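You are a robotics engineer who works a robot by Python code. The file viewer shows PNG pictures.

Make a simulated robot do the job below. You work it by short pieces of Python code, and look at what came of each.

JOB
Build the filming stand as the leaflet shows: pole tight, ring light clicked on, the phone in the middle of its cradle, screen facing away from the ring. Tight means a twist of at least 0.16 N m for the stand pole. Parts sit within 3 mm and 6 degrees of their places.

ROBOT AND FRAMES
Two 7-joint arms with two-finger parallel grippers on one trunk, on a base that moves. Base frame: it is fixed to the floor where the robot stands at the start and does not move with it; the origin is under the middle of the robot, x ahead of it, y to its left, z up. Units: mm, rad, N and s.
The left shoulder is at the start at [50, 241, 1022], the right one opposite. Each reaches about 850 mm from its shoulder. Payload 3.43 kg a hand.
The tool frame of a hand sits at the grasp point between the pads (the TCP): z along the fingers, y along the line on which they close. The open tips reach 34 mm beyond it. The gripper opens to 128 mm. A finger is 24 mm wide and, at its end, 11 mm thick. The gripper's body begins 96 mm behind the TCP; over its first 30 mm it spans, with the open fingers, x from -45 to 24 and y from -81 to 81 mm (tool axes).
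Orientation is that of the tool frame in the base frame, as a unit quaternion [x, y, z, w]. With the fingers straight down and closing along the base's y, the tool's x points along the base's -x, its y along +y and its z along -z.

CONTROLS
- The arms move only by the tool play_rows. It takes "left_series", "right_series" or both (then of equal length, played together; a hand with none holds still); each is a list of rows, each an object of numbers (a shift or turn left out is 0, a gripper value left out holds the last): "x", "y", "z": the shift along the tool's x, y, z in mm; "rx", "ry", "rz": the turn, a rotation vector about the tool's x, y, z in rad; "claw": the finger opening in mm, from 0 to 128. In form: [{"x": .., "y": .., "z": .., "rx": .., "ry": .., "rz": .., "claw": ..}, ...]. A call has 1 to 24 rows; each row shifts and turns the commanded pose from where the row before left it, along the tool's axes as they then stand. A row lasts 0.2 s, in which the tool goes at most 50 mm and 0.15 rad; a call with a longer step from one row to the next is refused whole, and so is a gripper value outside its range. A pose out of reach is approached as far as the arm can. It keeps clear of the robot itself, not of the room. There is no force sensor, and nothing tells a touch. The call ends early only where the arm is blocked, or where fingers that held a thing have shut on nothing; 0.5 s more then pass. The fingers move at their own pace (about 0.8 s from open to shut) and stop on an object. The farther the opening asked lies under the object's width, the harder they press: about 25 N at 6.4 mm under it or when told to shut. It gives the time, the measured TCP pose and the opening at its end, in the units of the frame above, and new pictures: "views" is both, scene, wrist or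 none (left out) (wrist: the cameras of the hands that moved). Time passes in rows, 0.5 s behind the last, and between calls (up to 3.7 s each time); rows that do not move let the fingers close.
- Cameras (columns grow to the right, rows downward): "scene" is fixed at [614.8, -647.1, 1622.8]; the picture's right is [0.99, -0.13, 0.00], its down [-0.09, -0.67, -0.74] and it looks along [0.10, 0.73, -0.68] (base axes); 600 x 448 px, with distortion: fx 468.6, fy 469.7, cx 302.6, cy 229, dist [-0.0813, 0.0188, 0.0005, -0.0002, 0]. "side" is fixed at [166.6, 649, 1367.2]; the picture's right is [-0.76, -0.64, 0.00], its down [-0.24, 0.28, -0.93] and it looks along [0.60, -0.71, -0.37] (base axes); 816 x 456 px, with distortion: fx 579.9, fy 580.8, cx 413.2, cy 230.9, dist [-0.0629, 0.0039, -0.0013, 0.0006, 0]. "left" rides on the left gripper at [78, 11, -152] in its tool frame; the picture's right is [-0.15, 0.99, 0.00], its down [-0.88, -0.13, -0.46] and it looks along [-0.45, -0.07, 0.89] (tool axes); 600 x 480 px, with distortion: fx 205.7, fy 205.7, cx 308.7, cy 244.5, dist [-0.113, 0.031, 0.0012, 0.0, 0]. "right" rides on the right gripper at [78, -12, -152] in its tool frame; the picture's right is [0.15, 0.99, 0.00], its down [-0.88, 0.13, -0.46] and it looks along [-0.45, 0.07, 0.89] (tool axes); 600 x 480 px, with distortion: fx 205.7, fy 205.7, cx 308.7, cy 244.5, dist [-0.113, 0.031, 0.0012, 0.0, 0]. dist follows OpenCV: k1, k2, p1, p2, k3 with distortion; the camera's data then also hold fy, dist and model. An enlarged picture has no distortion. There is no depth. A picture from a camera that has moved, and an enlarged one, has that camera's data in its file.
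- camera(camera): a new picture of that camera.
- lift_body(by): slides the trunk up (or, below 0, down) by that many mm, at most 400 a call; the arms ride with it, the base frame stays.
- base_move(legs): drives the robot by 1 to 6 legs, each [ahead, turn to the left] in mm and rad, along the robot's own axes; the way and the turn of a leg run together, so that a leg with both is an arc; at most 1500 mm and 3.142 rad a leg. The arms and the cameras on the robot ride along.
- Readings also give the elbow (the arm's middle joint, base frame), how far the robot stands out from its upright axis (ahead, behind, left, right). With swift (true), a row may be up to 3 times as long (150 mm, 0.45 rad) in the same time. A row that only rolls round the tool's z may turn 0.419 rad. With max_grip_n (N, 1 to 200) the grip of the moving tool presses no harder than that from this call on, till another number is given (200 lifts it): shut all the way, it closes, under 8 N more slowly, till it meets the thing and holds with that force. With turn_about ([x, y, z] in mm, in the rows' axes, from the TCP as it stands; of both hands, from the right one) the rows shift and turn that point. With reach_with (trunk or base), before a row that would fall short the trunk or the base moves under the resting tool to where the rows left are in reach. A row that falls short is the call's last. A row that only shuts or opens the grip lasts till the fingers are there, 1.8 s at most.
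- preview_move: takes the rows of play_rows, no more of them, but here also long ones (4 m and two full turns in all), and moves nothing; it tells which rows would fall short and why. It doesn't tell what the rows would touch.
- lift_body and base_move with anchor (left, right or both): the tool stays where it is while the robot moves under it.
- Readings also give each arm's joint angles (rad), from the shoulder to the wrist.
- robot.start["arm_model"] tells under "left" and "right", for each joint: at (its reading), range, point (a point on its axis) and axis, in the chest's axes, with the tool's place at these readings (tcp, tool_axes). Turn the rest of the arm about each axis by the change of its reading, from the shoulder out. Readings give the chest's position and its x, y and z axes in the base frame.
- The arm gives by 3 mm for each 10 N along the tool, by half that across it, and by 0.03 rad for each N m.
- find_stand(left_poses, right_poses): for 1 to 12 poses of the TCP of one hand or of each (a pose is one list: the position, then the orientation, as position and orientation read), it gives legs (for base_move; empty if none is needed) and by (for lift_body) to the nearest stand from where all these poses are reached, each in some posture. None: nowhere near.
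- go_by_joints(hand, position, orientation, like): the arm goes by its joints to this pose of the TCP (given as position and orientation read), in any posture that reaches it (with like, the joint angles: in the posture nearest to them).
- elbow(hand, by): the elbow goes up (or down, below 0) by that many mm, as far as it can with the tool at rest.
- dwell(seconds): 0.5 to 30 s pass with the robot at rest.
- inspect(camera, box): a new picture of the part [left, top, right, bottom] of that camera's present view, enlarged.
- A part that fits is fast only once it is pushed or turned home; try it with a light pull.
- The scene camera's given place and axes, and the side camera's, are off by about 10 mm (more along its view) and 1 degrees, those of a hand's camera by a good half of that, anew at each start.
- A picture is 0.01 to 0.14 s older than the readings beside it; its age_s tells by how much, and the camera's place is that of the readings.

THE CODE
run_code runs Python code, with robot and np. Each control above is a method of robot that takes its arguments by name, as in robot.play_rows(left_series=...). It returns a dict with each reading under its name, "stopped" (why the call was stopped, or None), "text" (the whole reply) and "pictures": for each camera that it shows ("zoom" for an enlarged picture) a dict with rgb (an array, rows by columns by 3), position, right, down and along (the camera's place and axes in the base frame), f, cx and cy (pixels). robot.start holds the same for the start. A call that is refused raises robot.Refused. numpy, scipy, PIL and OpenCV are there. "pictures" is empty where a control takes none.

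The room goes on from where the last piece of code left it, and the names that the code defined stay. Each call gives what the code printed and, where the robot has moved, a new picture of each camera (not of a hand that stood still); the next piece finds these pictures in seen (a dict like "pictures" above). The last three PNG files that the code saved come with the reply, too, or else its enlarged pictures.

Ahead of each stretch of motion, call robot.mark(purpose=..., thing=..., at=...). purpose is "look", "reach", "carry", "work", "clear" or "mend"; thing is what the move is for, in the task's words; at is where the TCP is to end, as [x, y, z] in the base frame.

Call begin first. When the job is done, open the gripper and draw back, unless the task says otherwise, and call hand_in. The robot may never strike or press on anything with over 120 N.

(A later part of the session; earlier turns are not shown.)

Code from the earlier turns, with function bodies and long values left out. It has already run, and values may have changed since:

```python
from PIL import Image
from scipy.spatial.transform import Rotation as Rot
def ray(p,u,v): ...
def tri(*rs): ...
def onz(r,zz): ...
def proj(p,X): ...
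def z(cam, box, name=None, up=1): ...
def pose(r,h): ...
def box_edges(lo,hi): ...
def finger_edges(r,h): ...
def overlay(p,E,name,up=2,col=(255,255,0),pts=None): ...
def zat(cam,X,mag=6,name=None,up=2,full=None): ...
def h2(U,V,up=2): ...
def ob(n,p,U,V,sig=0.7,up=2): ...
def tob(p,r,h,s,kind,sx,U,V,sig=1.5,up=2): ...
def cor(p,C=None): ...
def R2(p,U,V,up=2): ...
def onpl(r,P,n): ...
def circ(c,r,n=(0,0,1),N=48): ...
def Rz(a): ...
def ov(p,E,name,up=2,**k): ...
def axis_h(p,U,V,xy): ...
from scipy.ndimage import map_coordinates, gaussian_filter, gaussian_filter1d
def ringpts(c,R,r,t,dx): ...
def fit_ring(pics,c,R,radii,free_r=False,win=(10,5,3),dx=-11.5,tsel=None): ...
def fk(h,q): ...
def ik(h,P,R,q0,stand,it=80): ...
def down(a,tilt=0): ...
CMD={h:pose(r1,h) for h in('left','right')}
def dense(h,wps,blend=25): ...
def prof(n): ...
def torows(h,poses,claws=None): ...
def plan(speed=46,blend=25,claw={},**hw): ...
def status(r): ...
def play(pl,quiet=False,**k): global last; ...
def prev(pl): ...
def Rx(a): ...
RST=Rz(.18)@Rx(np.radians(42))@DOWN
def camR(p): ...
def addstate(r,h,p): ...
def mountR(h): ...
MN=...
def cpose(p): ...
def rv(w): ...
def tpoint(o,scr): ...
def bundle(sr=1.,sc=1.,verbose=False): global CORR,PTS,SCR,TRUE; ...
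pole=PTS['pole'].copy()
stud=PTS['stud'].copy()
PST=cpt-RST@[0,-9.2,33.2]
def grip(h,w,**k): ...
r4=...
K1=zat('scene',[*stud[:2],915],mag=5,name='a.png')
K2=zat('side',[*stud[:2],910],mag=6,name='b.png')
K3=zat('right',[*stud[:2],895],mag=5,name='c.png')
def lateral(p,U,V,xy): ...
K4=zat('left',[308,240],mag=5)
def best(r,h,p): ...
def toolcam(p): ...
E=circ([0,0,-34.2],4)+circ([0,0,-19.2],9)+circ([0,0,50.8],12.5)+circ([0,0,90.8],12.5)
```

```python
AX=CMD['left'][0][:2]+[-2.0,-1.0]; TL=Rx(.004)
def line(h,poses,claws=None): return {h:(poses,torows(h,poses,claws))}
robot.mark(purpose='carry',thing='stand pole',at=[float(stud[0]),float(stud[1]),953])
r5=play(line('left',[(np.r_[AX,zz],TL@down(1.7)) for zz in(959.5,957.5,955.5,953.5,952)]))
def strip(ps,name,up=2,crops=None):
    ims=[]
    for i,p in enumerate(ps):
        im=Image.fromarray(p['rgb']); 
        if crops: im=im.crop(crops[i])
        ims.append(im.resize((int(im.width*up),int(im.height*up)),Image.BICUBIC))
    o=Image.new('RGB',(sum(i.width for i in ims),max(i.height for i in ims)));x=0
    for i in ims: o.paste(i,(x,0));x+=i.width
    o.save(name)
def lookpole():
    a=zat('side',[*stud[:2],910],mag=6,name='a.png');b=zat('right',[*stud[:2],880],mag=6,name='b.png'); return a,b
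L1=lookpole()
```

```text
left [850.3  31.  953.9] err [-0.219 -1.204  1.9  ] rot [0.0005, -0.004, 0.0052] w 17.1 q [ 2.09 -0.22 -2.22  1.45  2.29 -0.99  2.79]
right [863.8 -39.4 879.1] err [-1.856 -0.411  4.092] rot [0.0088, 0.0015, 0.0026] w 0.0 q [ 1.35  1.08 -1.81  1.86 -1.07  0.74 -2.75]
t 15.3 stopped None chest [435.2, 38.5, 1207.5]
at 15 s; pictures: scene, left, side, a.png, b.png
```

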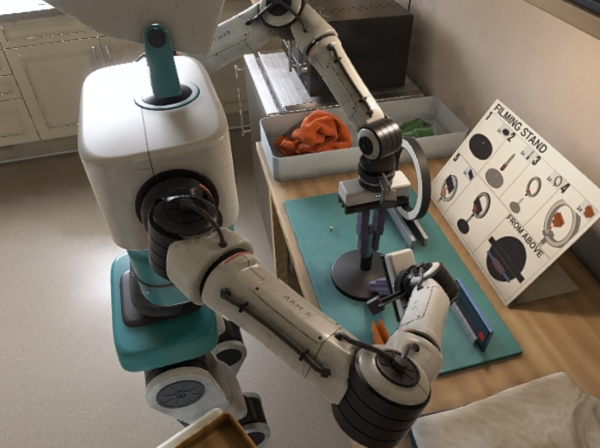

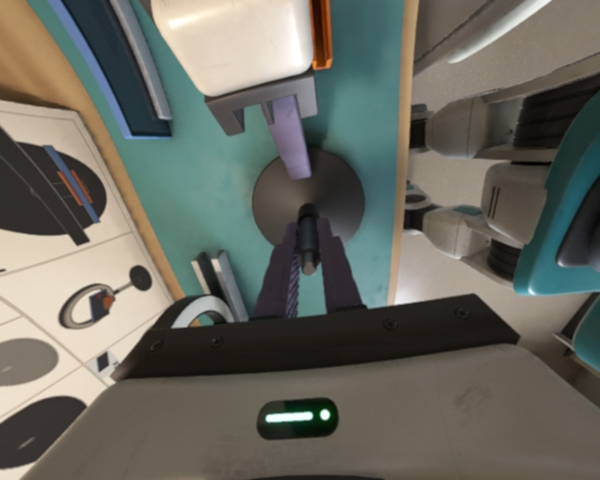

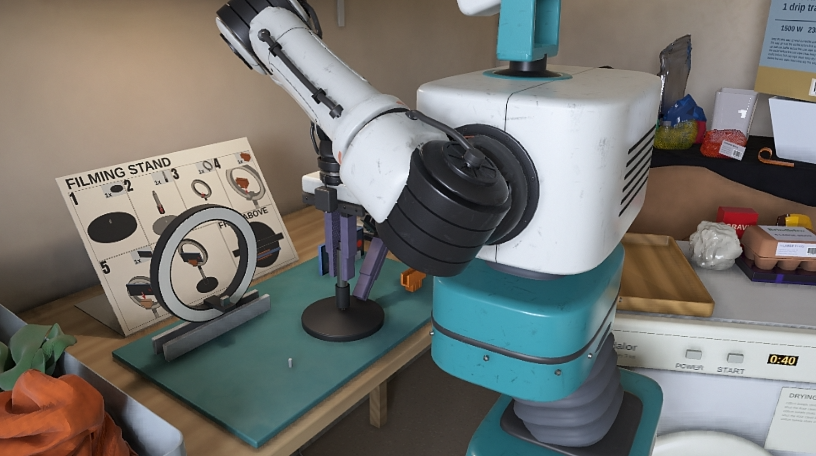

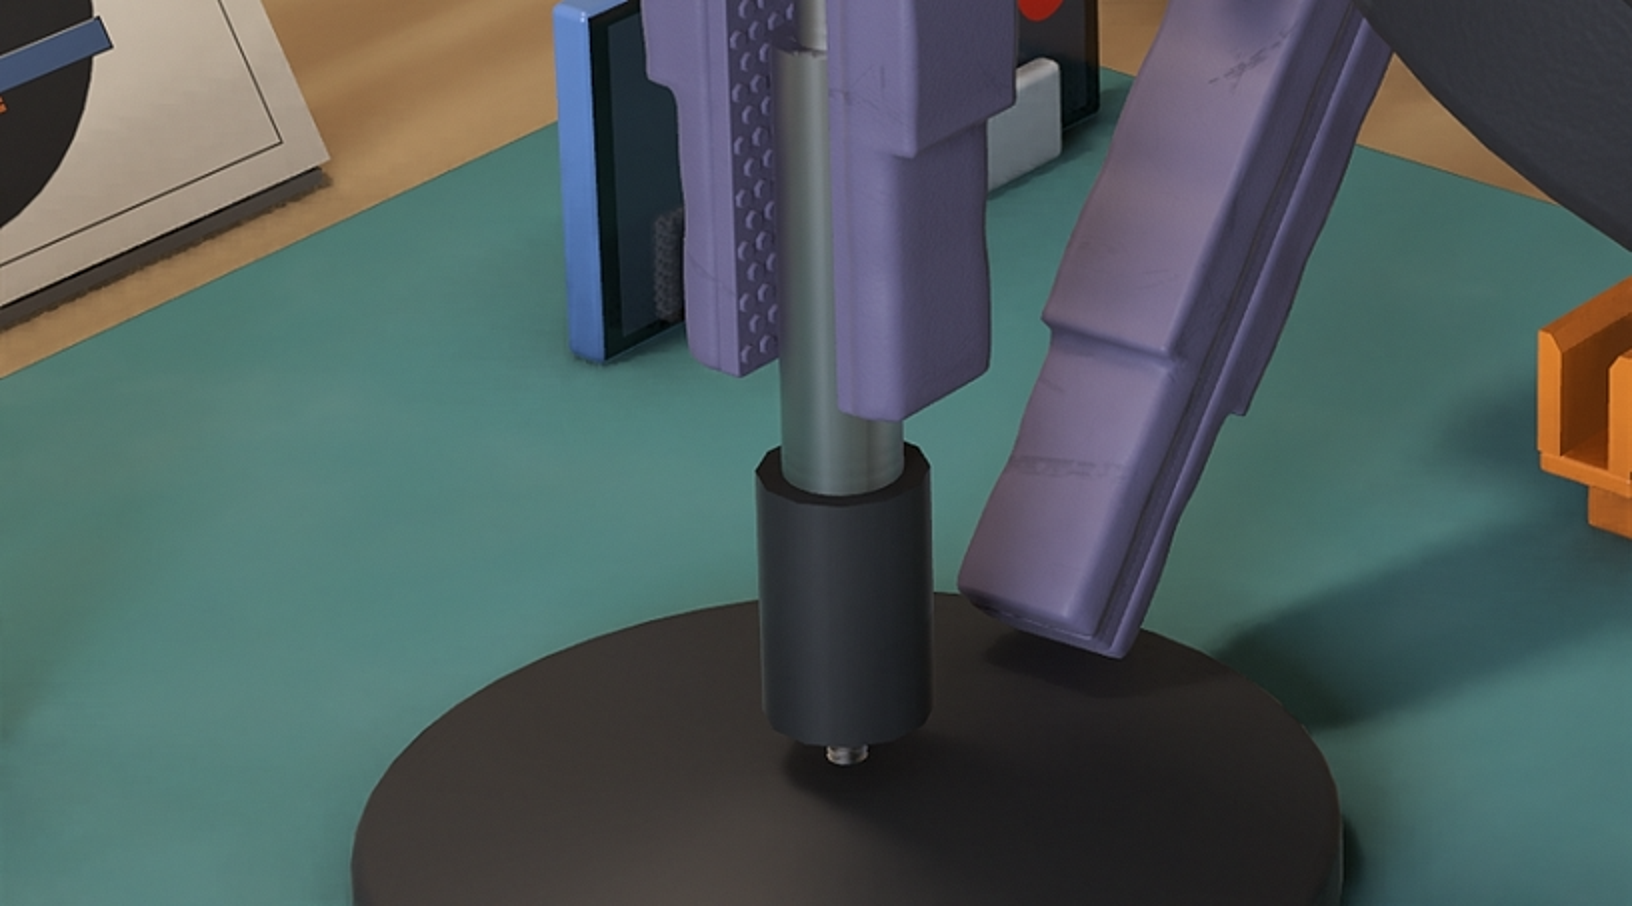

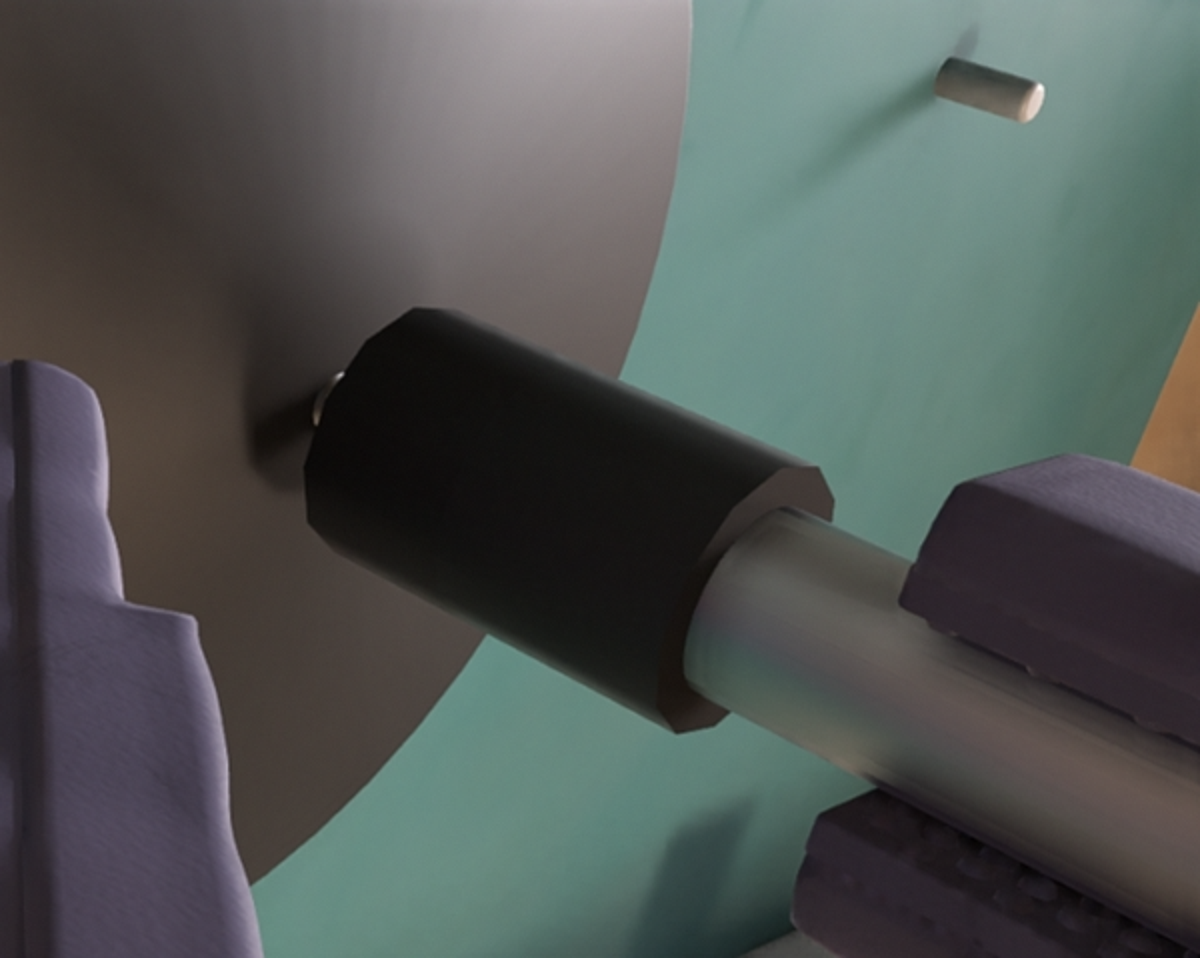

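```python
AX=AX+[.4,.3]; TL=Rx(.002)
def roll(zz,a0,a1,step=.41):
    n=int(np.ceil(abs(a1-a0)/step)); return [(np.r_[AX,zz],TL@down(a)) for a in np.linspace(a0,a1,n+1)[1:]]
robot.mark(purpose='work',thing='stand pole',at=[float(stud[0]),float(stud[1]),951])
ZC=949.
r6=play(line('left',[(np.r_[AX,950.5],TL@down(1.7)),(np.r_[AX,ZC],TL@down(1.6))]+roll(ZC,1.6,-3.9)))
L2=lookpole()
```

```text
left [851.3  31.9 948.2] err [ 0.381 -0.604 -0.8  ] rot [-0.0001, -0.0007, 0.0022] w 17.2 q [ 1.69 -0.04 -1.78  1.46  1.72 -1.38 -2.61]
right [863.9 -39.3 879.1] err [-1.756 -0.311  4.092] rot [0.0088, 0.0015, 0.0026] w 0.0 q [ 1.35  1.08 -1.81  1.86 -1.07  0.74 -2.75]
t 19.1 stopped None chest [435.2, 38.8, 1207.4]
at 19 s; pictures: scene, left, side, a.png, b.png
```

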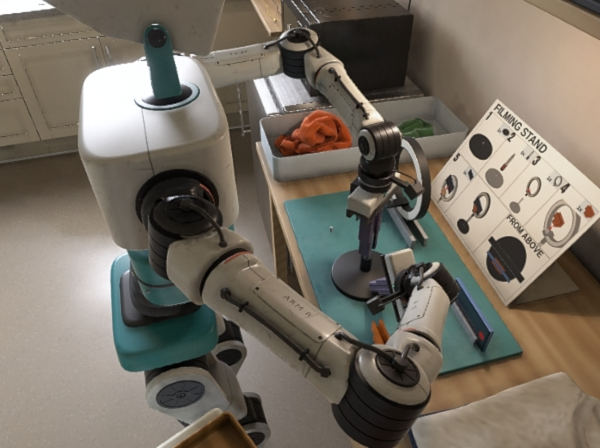

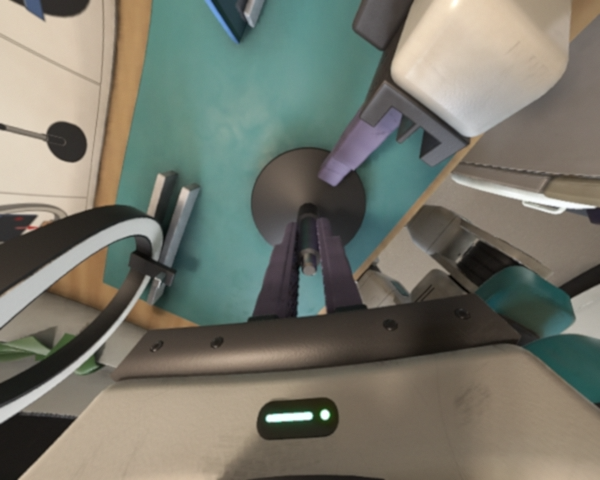

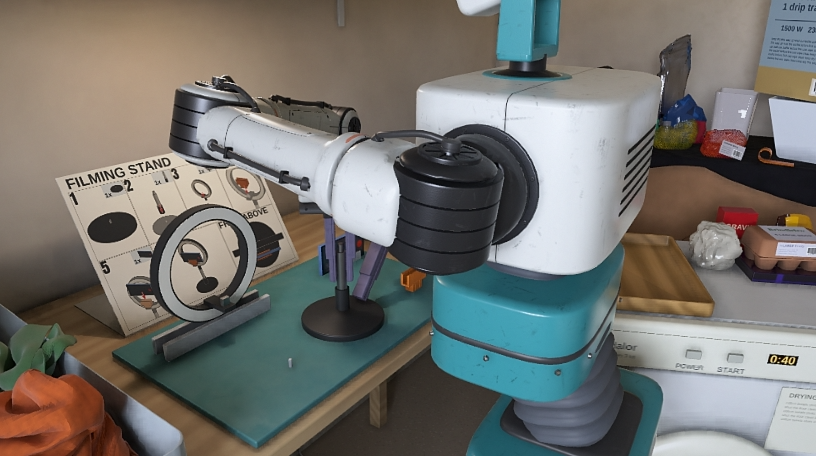

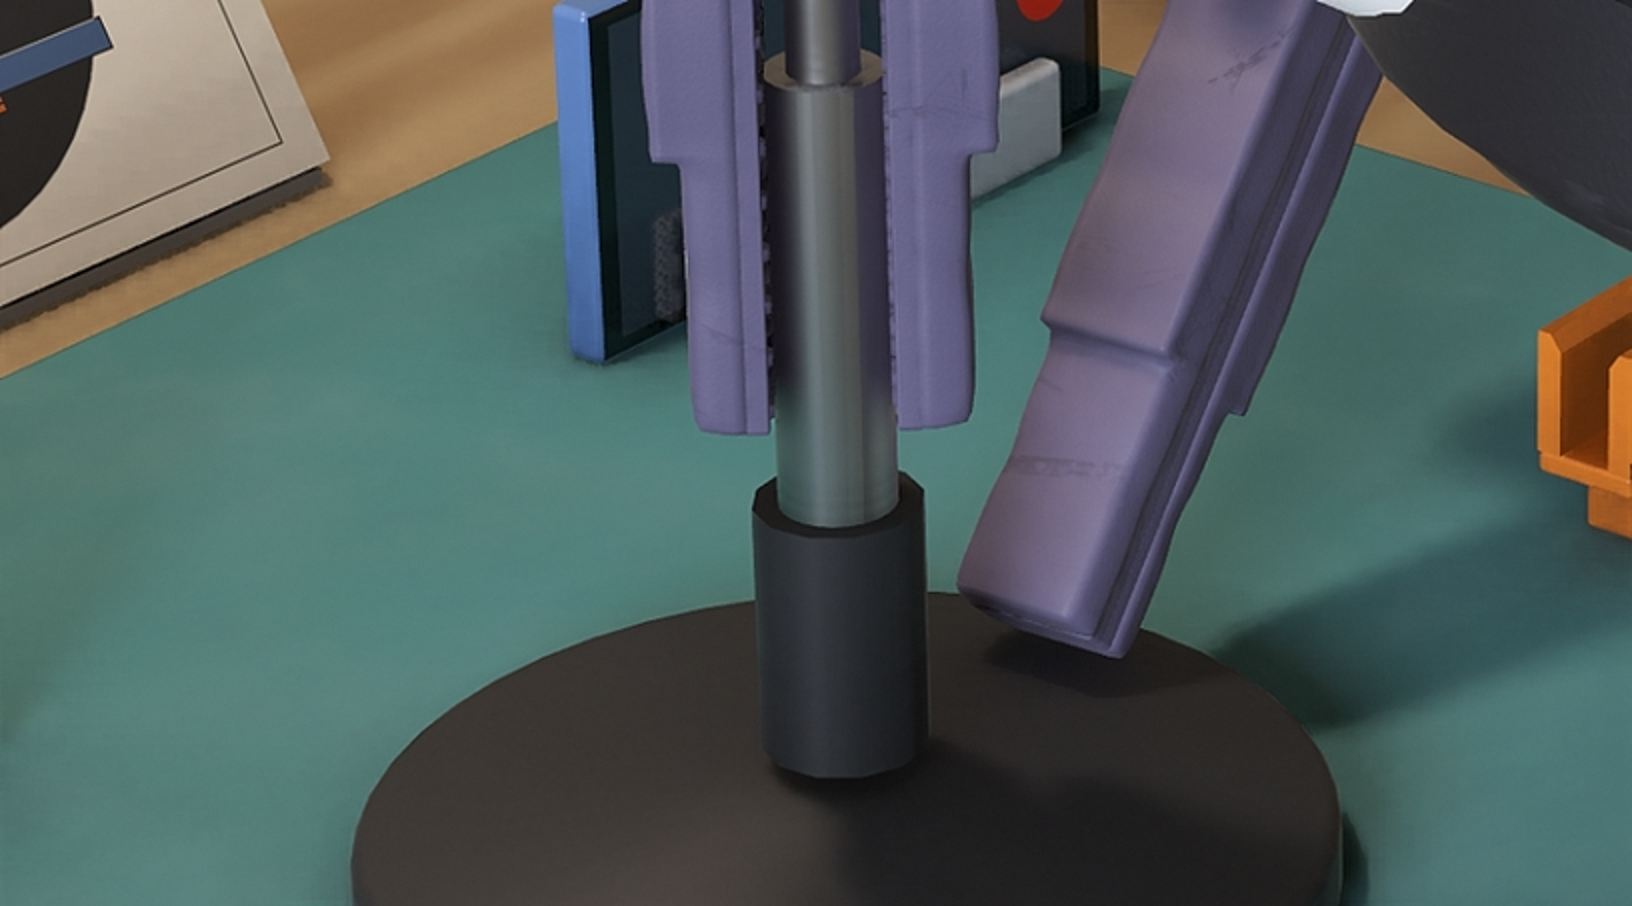

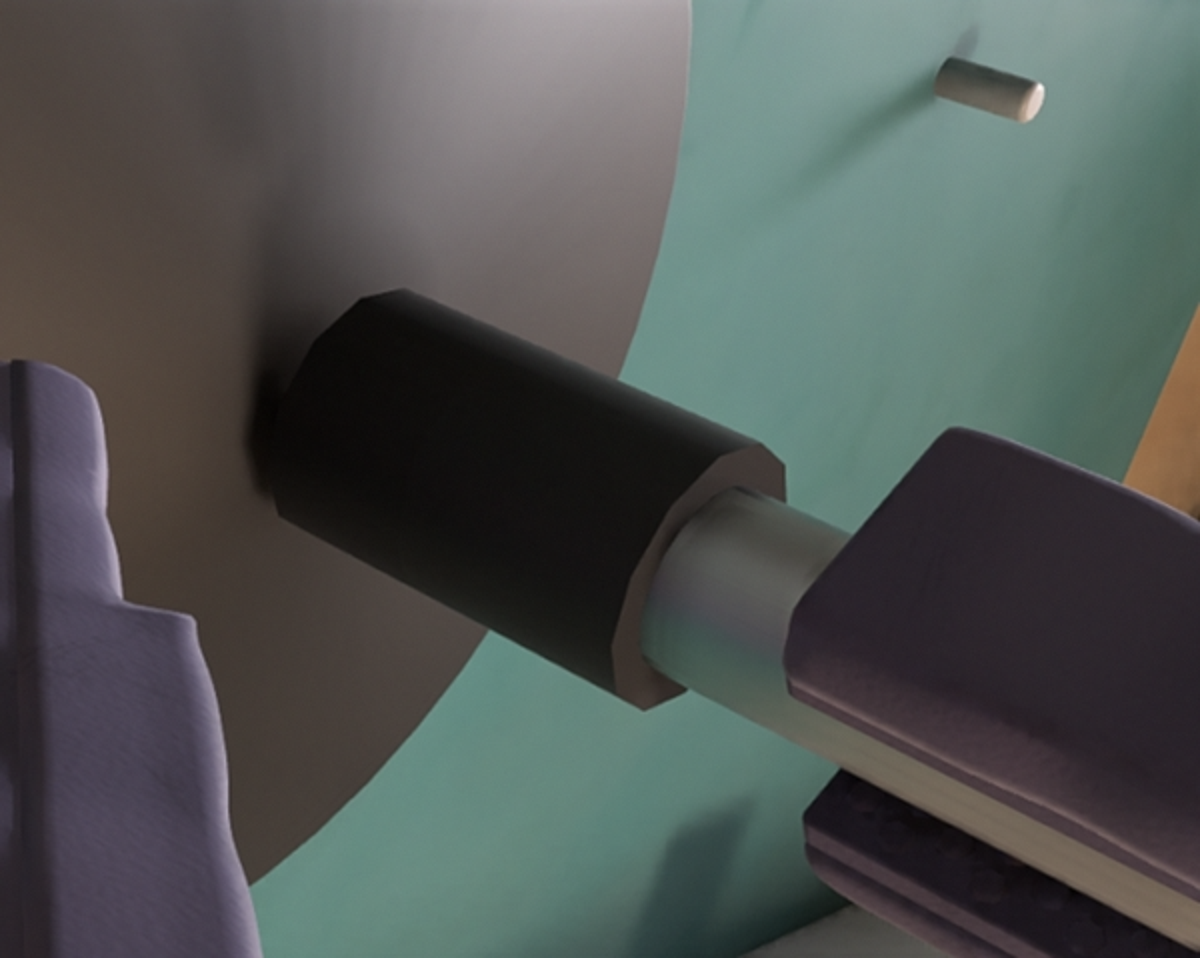

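```python
print(lateral(L1[0],843.5,470,stud),lateral(L2[0],838,502,stud))
robot.mark(purpose='work',thing='stand pole',at=[float(stud[0]),float(stud[1]),946])
def regrip(zz,a1):
    a0=ANG; back=roll(CMD['left'][0][2],a0,a1)
    poses=[CMD['left']]+back+[back[-1],back[-1]]
    return play(line('left',poses,[30]+[None]*len(back)+[None,0]),quiet=True)
ANG=-3.9; r=regrip(ZC,1.7); status(r); ANG=1.7
L3=lookpole()
ZC=947
r7=play(line('left',[(np.r_[AX,ZC],TL@down(1.6))]+roll(ZC,1.6,1.7-np.pi))); ANG=1.7-np.pi
L4=lookpole()
strip([L[0] for L in(L1,L2,L3,L4)],'a.png',up=3,crops=[(350,180,490,420)]*4)
```

```text
(array([-0.67, -0.75]), 0.65, 902.6) (array([-0.67, -0.75]), -0.34, 897.3)
left [852.3  31.1 948.7] err [ 1.381 -1.404 -0.3  ] rot [-0.0007, 0.0015, 0.0068] w 17.2 q [ 2.06 -0.21 -2.21  1.45  2.26 -1.    2.81]
right [864.  -39.3 879.1] err [-1.656 -0.311  4.092] rot [0.0088, 0.0015, 0.0026] w 0.0 q [ 1.35  1.08 -1.81  1.86 -1.07  0.74 -2.75]
t 23.5 stopped None chest [434.8, 37.3, 1207.5]
left [851.7  33.2 948.3] err [0.781 0.696 1.3  ] rot [-0.0033, -0.0015, 0.0081] w 17.2 q [ 1.79 -0.06 -1.9   1.46  1.84 -1.27 -0.18]
right [864.  -39.3 879.1] err [-1.656 -0.311  4.092] rot [0.0046, -0.0008, 0.0019] w 0.0 q [ 1.35  1.08 -1.81  1.86 -1.07  0.74 -2.75]
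t 25.7 stopped None chest [434.3, 37.8, 1207.9]
at 26 s; pictures: scene, left, side, b.png, a.png
```

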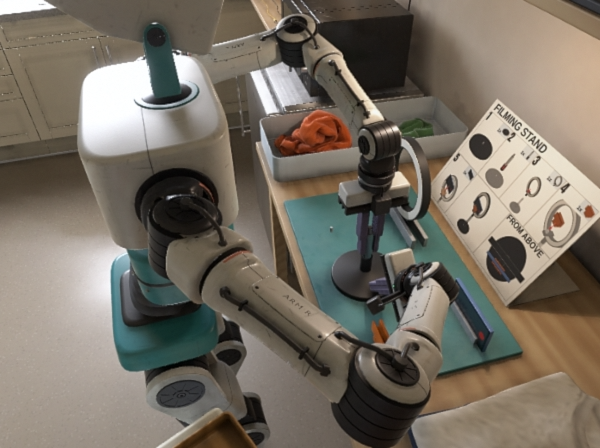

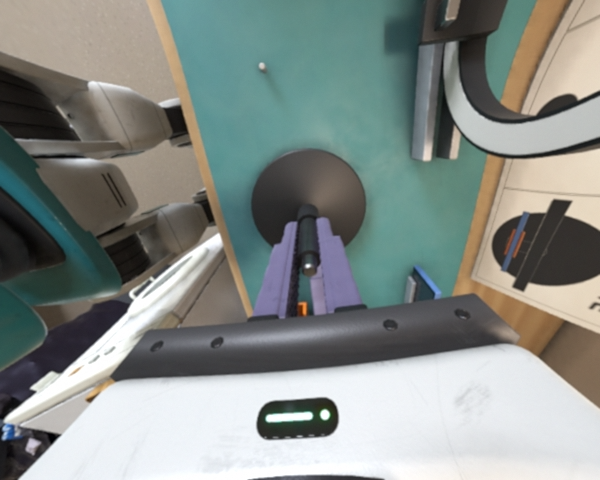

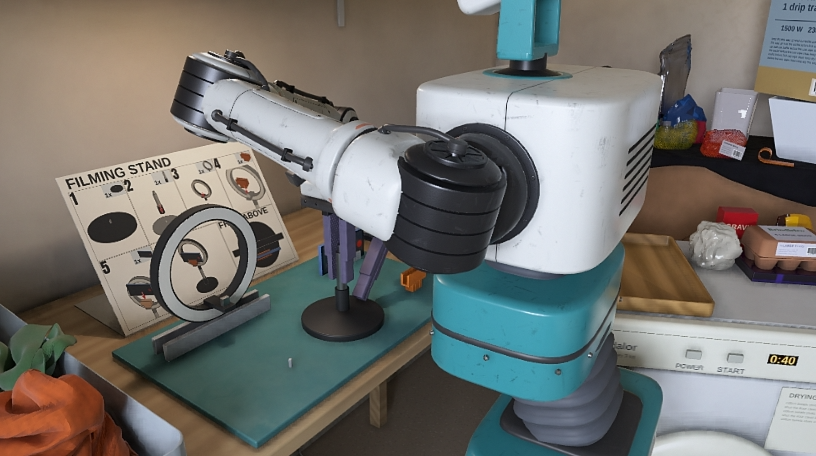

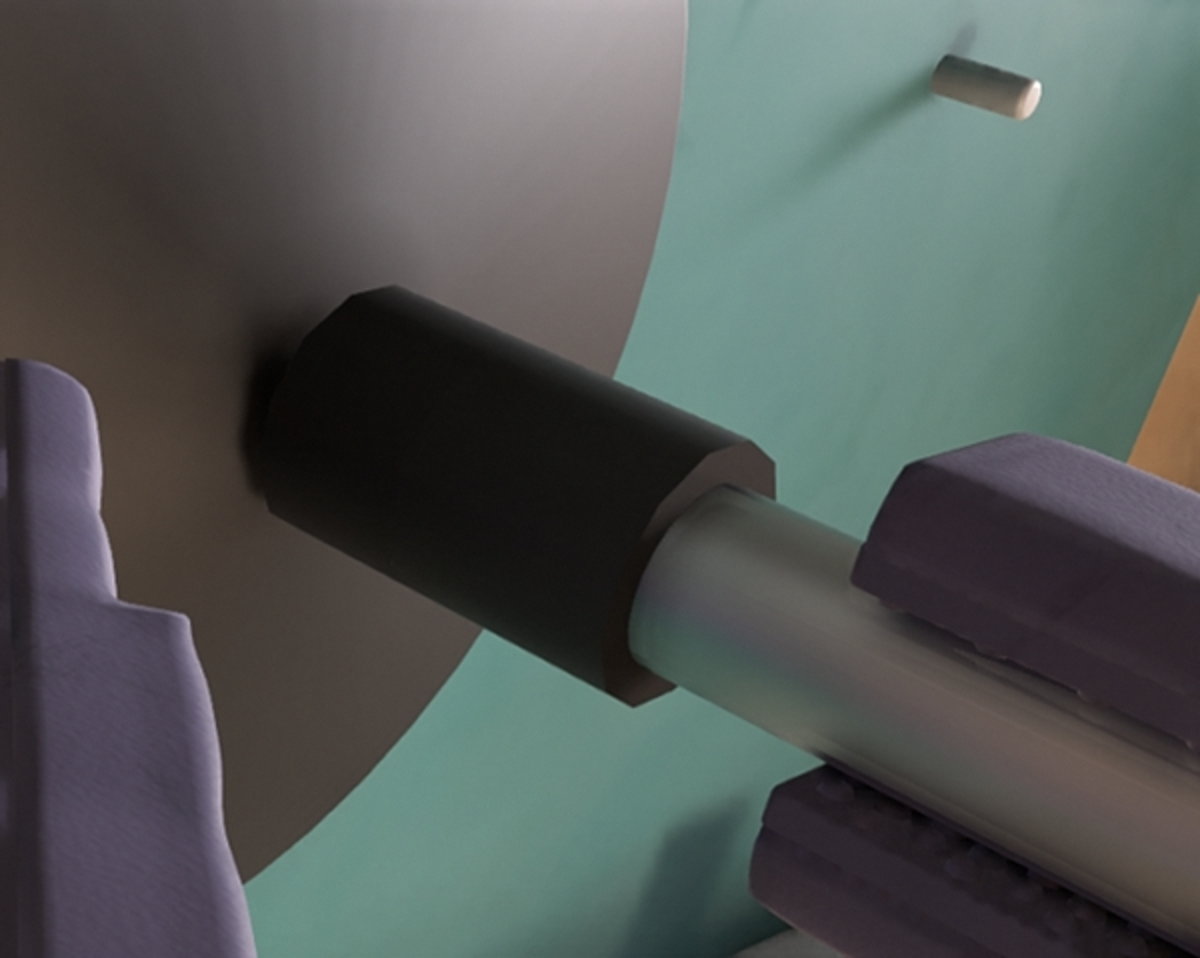

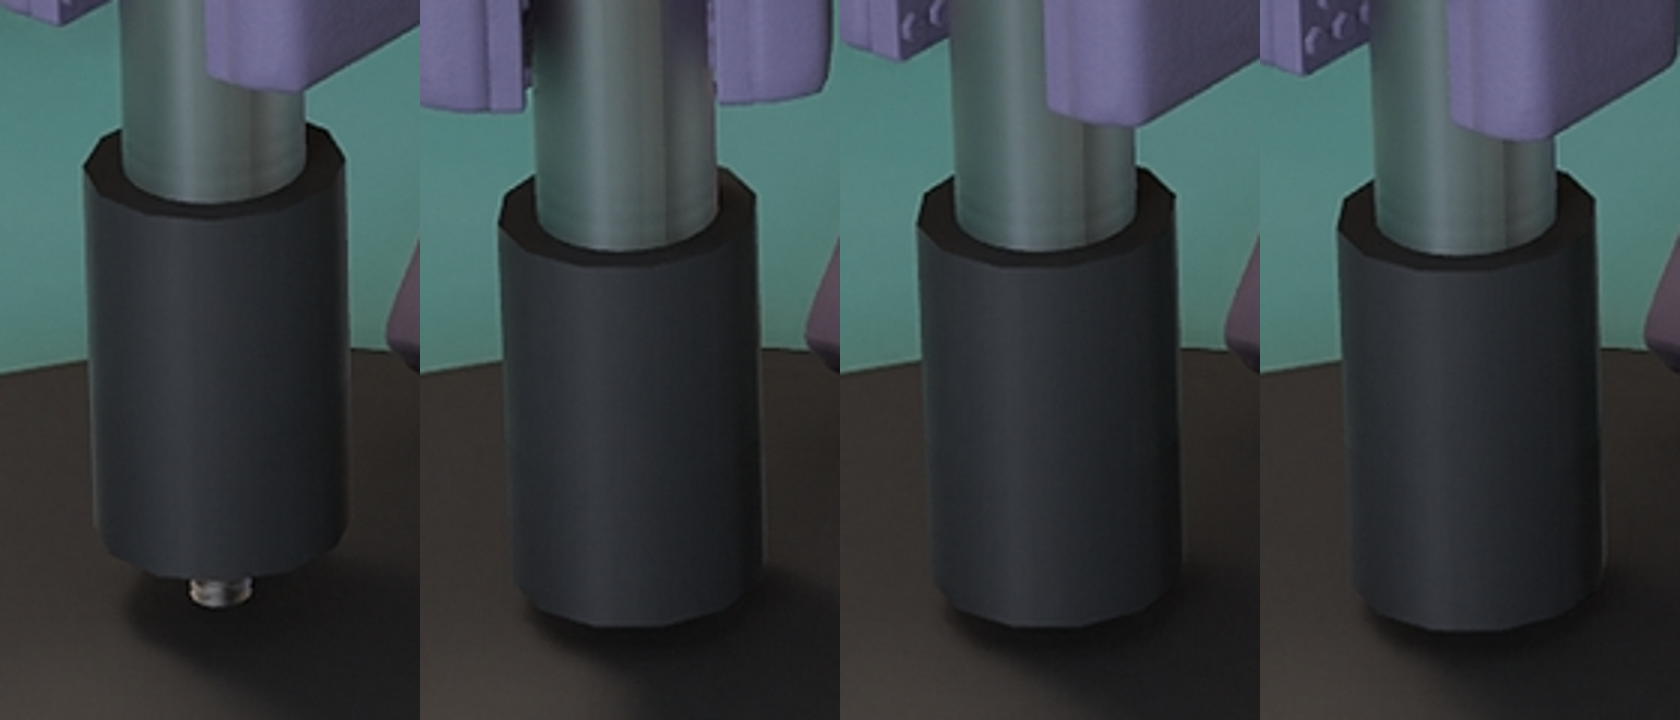

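```python
def height(p):
    g=p['rgb'].astype(float).mean(2)[235:285,410:429].mean(1); d=-gaussian_filter1d(g,1.0,order=1); k=d.argmax()
    v=235+k+0.5*(d[k-1]-d[k+1])/(d[k-1]-2*d[k]+d[k+1]); return round(float(857.0-(v-263.3)/3.05),2)
print([height(L[0]) for L in(L1,L2,L3,L4)])
robot.mark(purpose='work',thing='stand pole',at=[float(stud[0]),float(stud[1]),946])
r=play(line('left',roll(ZC,ANG,-4.1))); ANG=-4.1
L5=lookpole(); print(height(L5[0]))
r=regrip(ZC,1.7); ANG=1.7; ZC=946
r=play(line('left',[(np.r_[AX,ZC],TL@down(1.6))]+roll(ZC,1.6,-4.1))); ANG=-4.1
L6=lookpole(); print(height(L6[0]))
strip([L[0] for L in(L3,L4,L5,L6)],'a.png',up=3,crops=[(350,180,490,420)]*4)
```

```text
[862.34, 857.12, 857.1, 856.68]
left [854.   32.1 948.5] err [ 3.081 -0.404  1.5  ] rot [-0.0002, -0.0009, 0.0025] w 17.2 q [ 1.67 -0.04 -1.75  1.45  1.7  -1.4  -2.81]
right [864.1 -39.3 879.1] err [-1.556 -0.311  4.092] rot [0.0065, -0.0013, 0.0037] w 0.0 q [ 1.36  1.08 -1.81  1.86 -1.07  0.74 -2.75]
t 27.6 stopped None chest [436.2, 40.6, 1204.7]
856.18
left [852.7  31.7 946.7] err [ 1.781 -0.804  0.7  ] rot [0.0016, -0.0018, -0.0047] w 17.0 q [ 1.67 -0.04 -1.76  1.45  1.69 -1.4  -2.81]
right [864.2 -39.3 879.1] err [-1.456 -0.311  4.092] rot [0.0071, -0.0005, 0.002] w 0.0 q [ 1.35  1.08 -1.81  1.86 -1.07  0.74 -2.75]
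t 35.9 stopped None chest [434.4, 39.6, 1206.4]
855.31
at 36 s; pictures: scene, left, side, b.png, a.png
```

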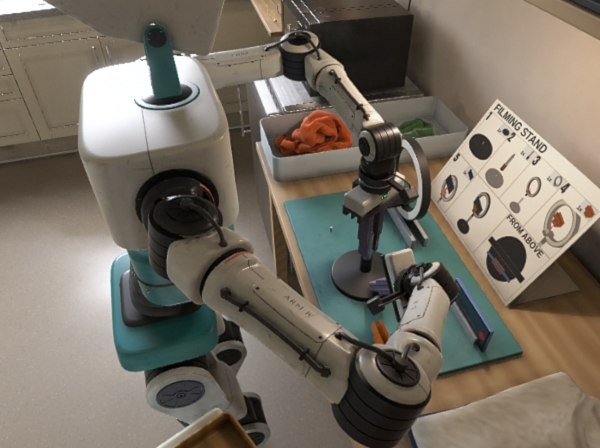

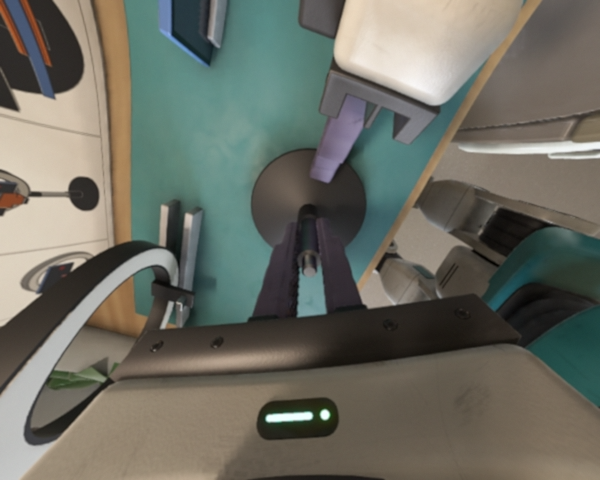

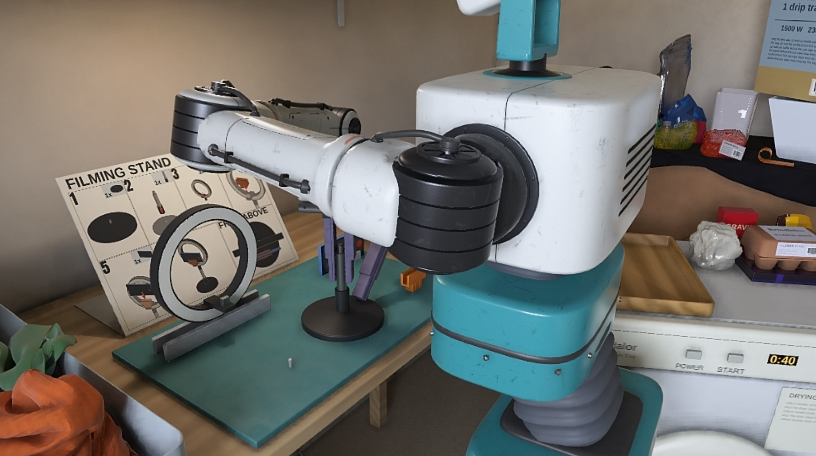

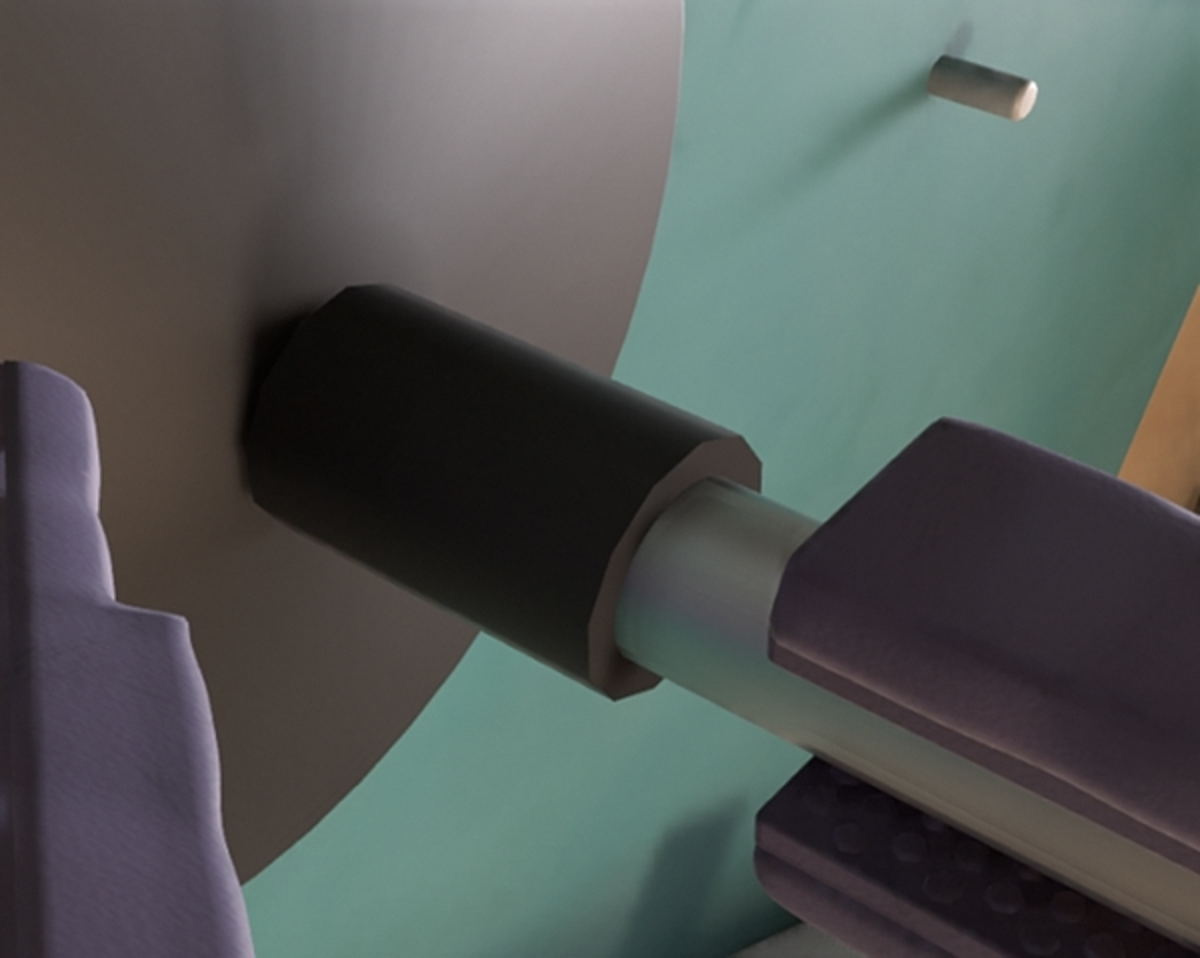

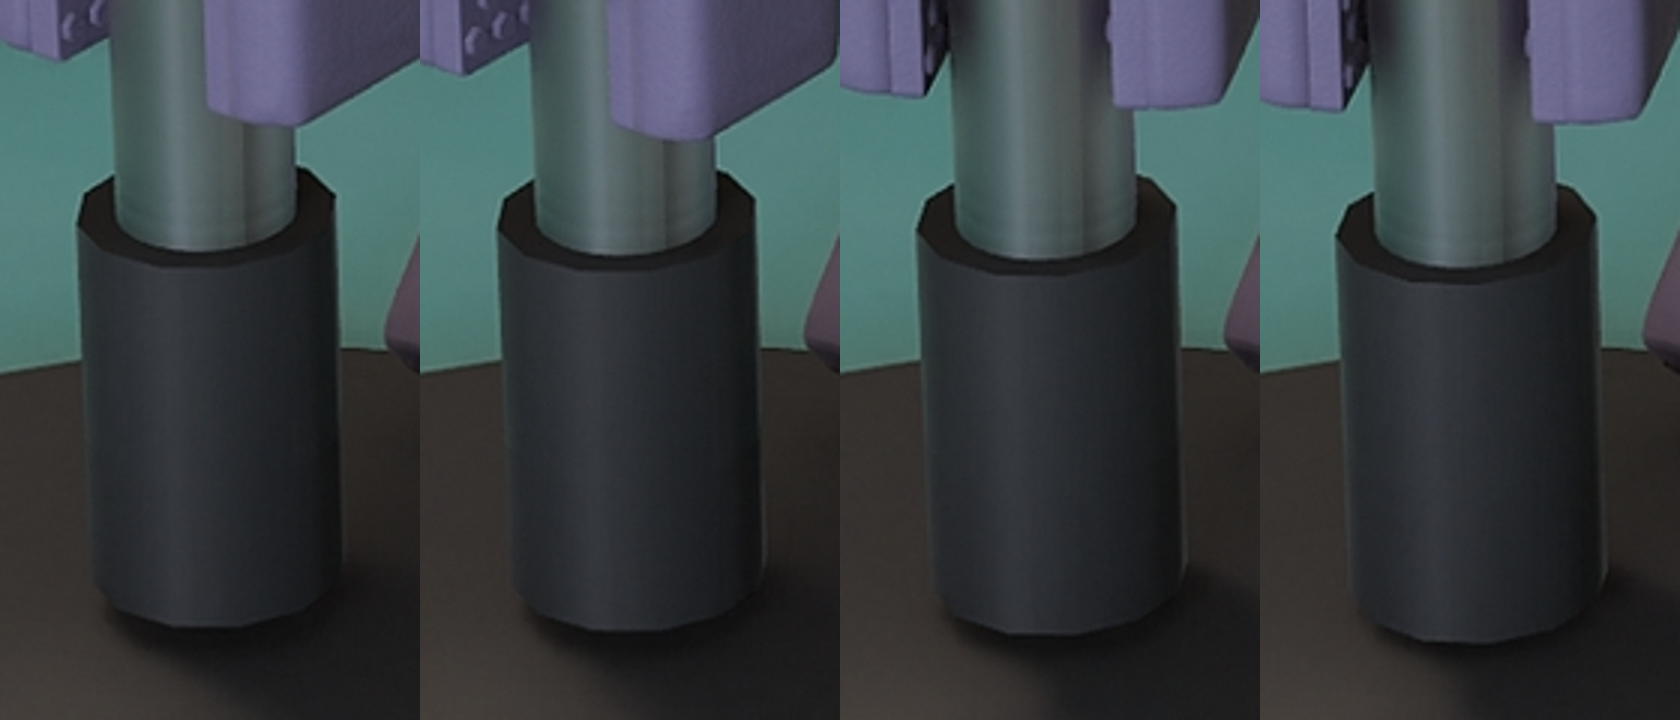

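```python
robot.mark(purpose='work',thing='stand pole',at=[float(stud[0]),float(stud[1]),945])
AX=AX+[.8,0]; 
poses=[(np.r_[AX,ZC],CMD['left'][1])]; back=roll(ZC,ANG,1.7); poses+=back+[back[-1]]*2
r=play(line('left',poses,[30]+[None]*len(back)+[None,0]),quiet=True); ANG=1.7; ZC=945
L7=lookpole(); print(height(L7[0]))
r=play(line('left',[(np.r_[AX,ZC],TL@down(1.6))]+roll(ZC,1.6,1.7-2.88))); ANG=1.7-2.88
L8=lookpole(); print(height(L8[0]))
strip([L[0] for L in(L6,L7,L8)],'a.png',up=3,crops=[(350,180,490,420)]*4)
```

```text
855.37
left [850.9  33.7 945.5] err [-0.819  1.196  0.5  ] rot [0.0035, 0.0011, 0.0034] w 17.0 q [ 1.79 -0.06 -1.9   1.45  1.84 -1.27  0.08]
right [864.3 -39.2 879.1] err [-1.356 -0.211  4.092] rot [0.005, -0.0052, 0.0023] w 0.0 q [ 1.36  1.08 -1.81  1.86 -1.07  0.74 -2.75]
t 43.0 stopped None chest [433.5, 39.0, 1206.2]
854.96
at 43 s; pictures: scene, left, side, b.png, a.png
```

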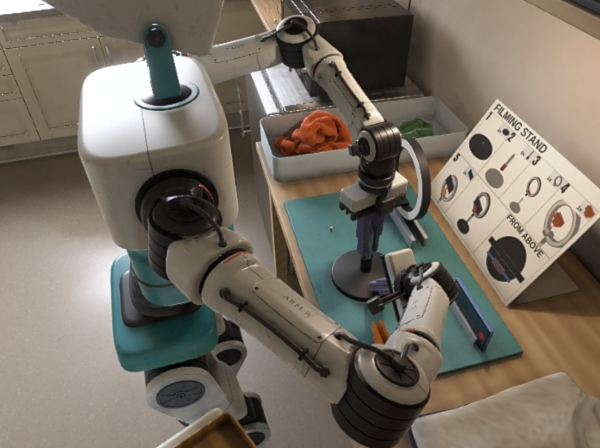

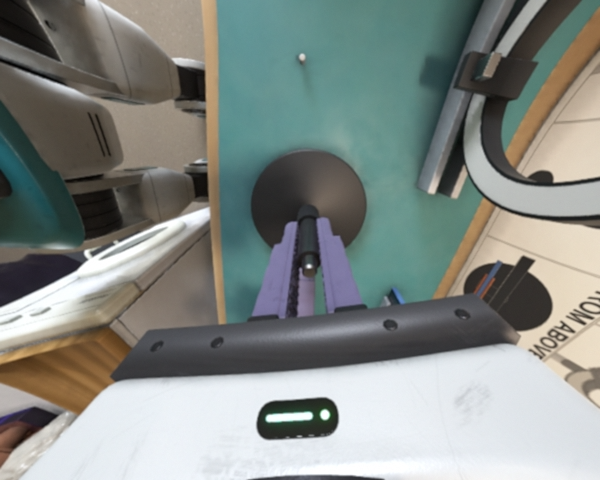

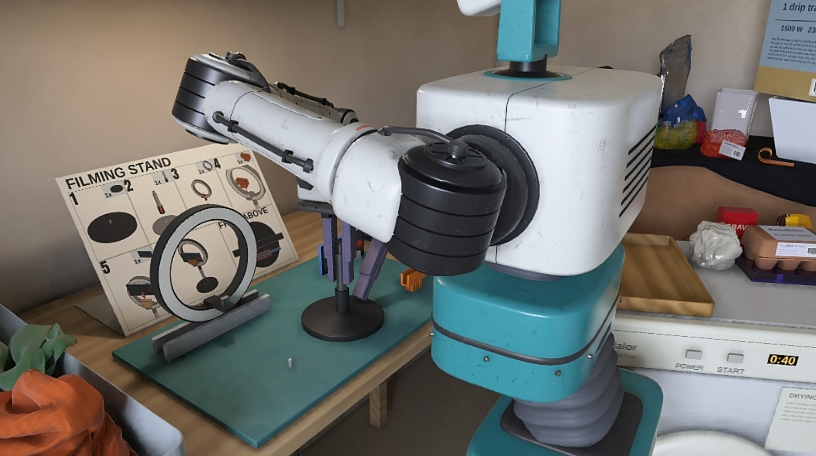

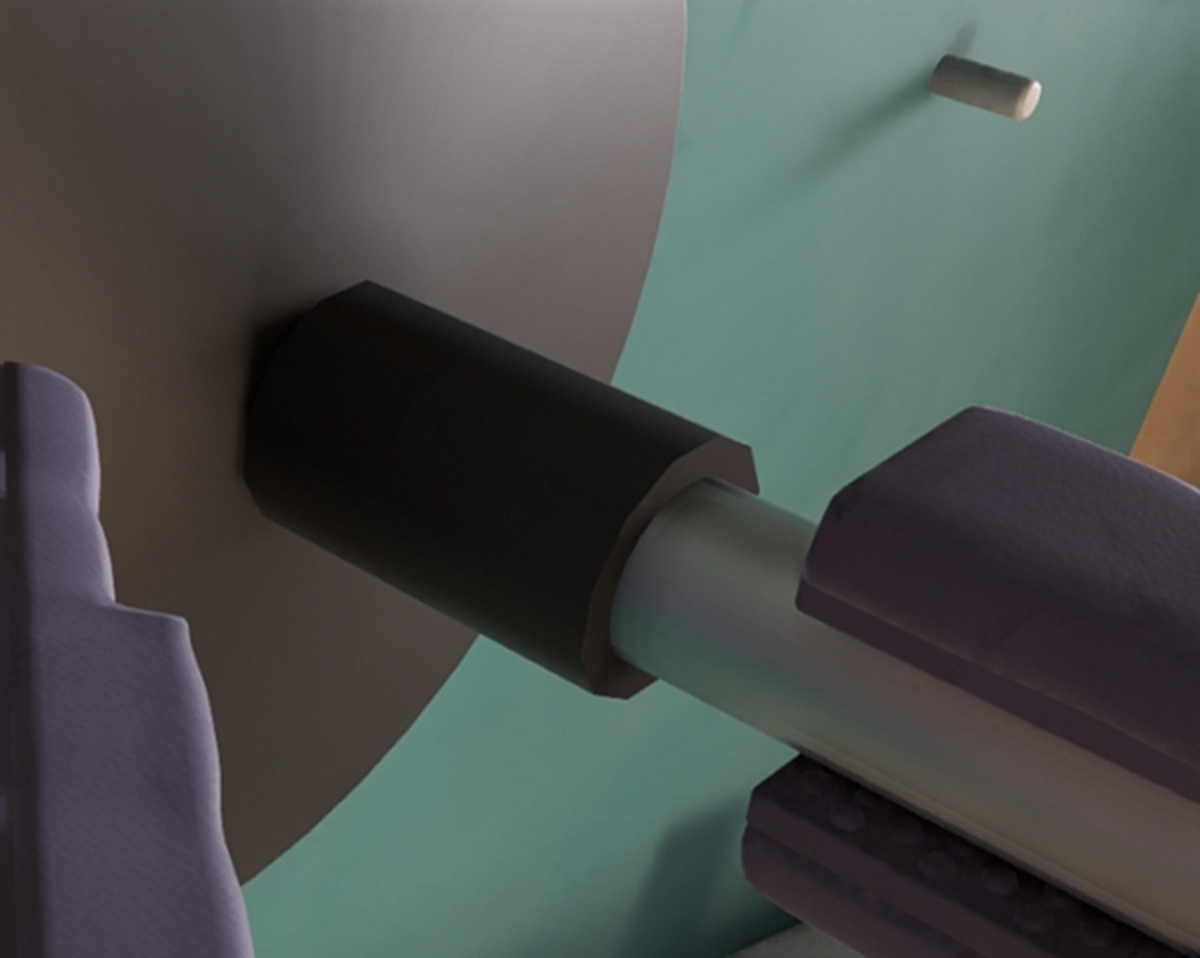

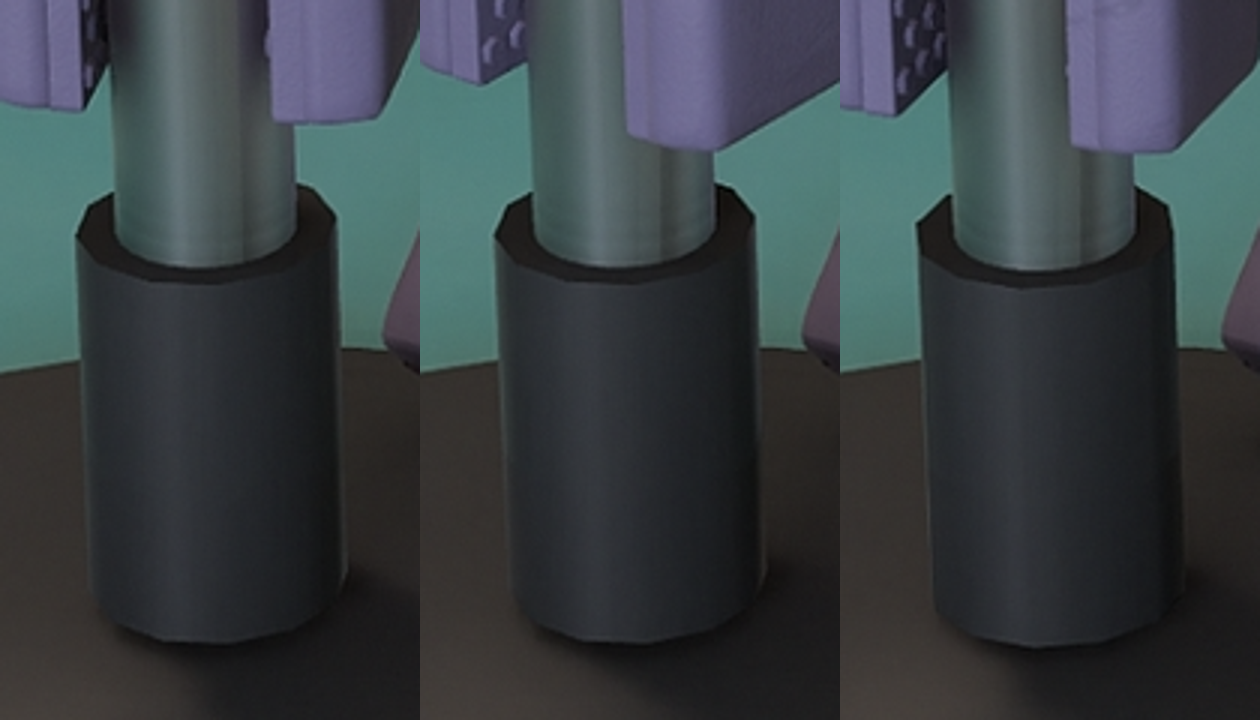

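```python
robot.mark(purpose='work',thing='stand pole',at=[float(stud[0]),float(stud[1]),945])
r=play(line('left',roll(ZC,ANG,ANG-2.88))); ANG-=2.88
L9=lookpole(); print(height(L9[0]))
strip([L[0] for L in(L7,L8,L9)],'a.png',up=3,crops=[(350,180,490,420)]*4)
```

```text
left [854.   31.4 945.6] err [ 2.281 -1.104  0.6  ] rot [-0.0038, -0.0036, -0.0044] w 17.0 q [ 1.67 -0.04 -1.77  1.45  1.7  -1.38 -2.78]
right [866.8 -40.3 878.3] err [ 1.144 -1.311  3.292] rot [0.0073, -0.0024, 0.0013] w 0.0 q [ 1.35  1.08 -1.81  1.86 -1.07  0.74 -2.75]
t 45.1 stopped None chest [437.3, 38.8, 1207.4]
854.47
at 45 s; pictures: scene, left, side, b.png, a.png
```

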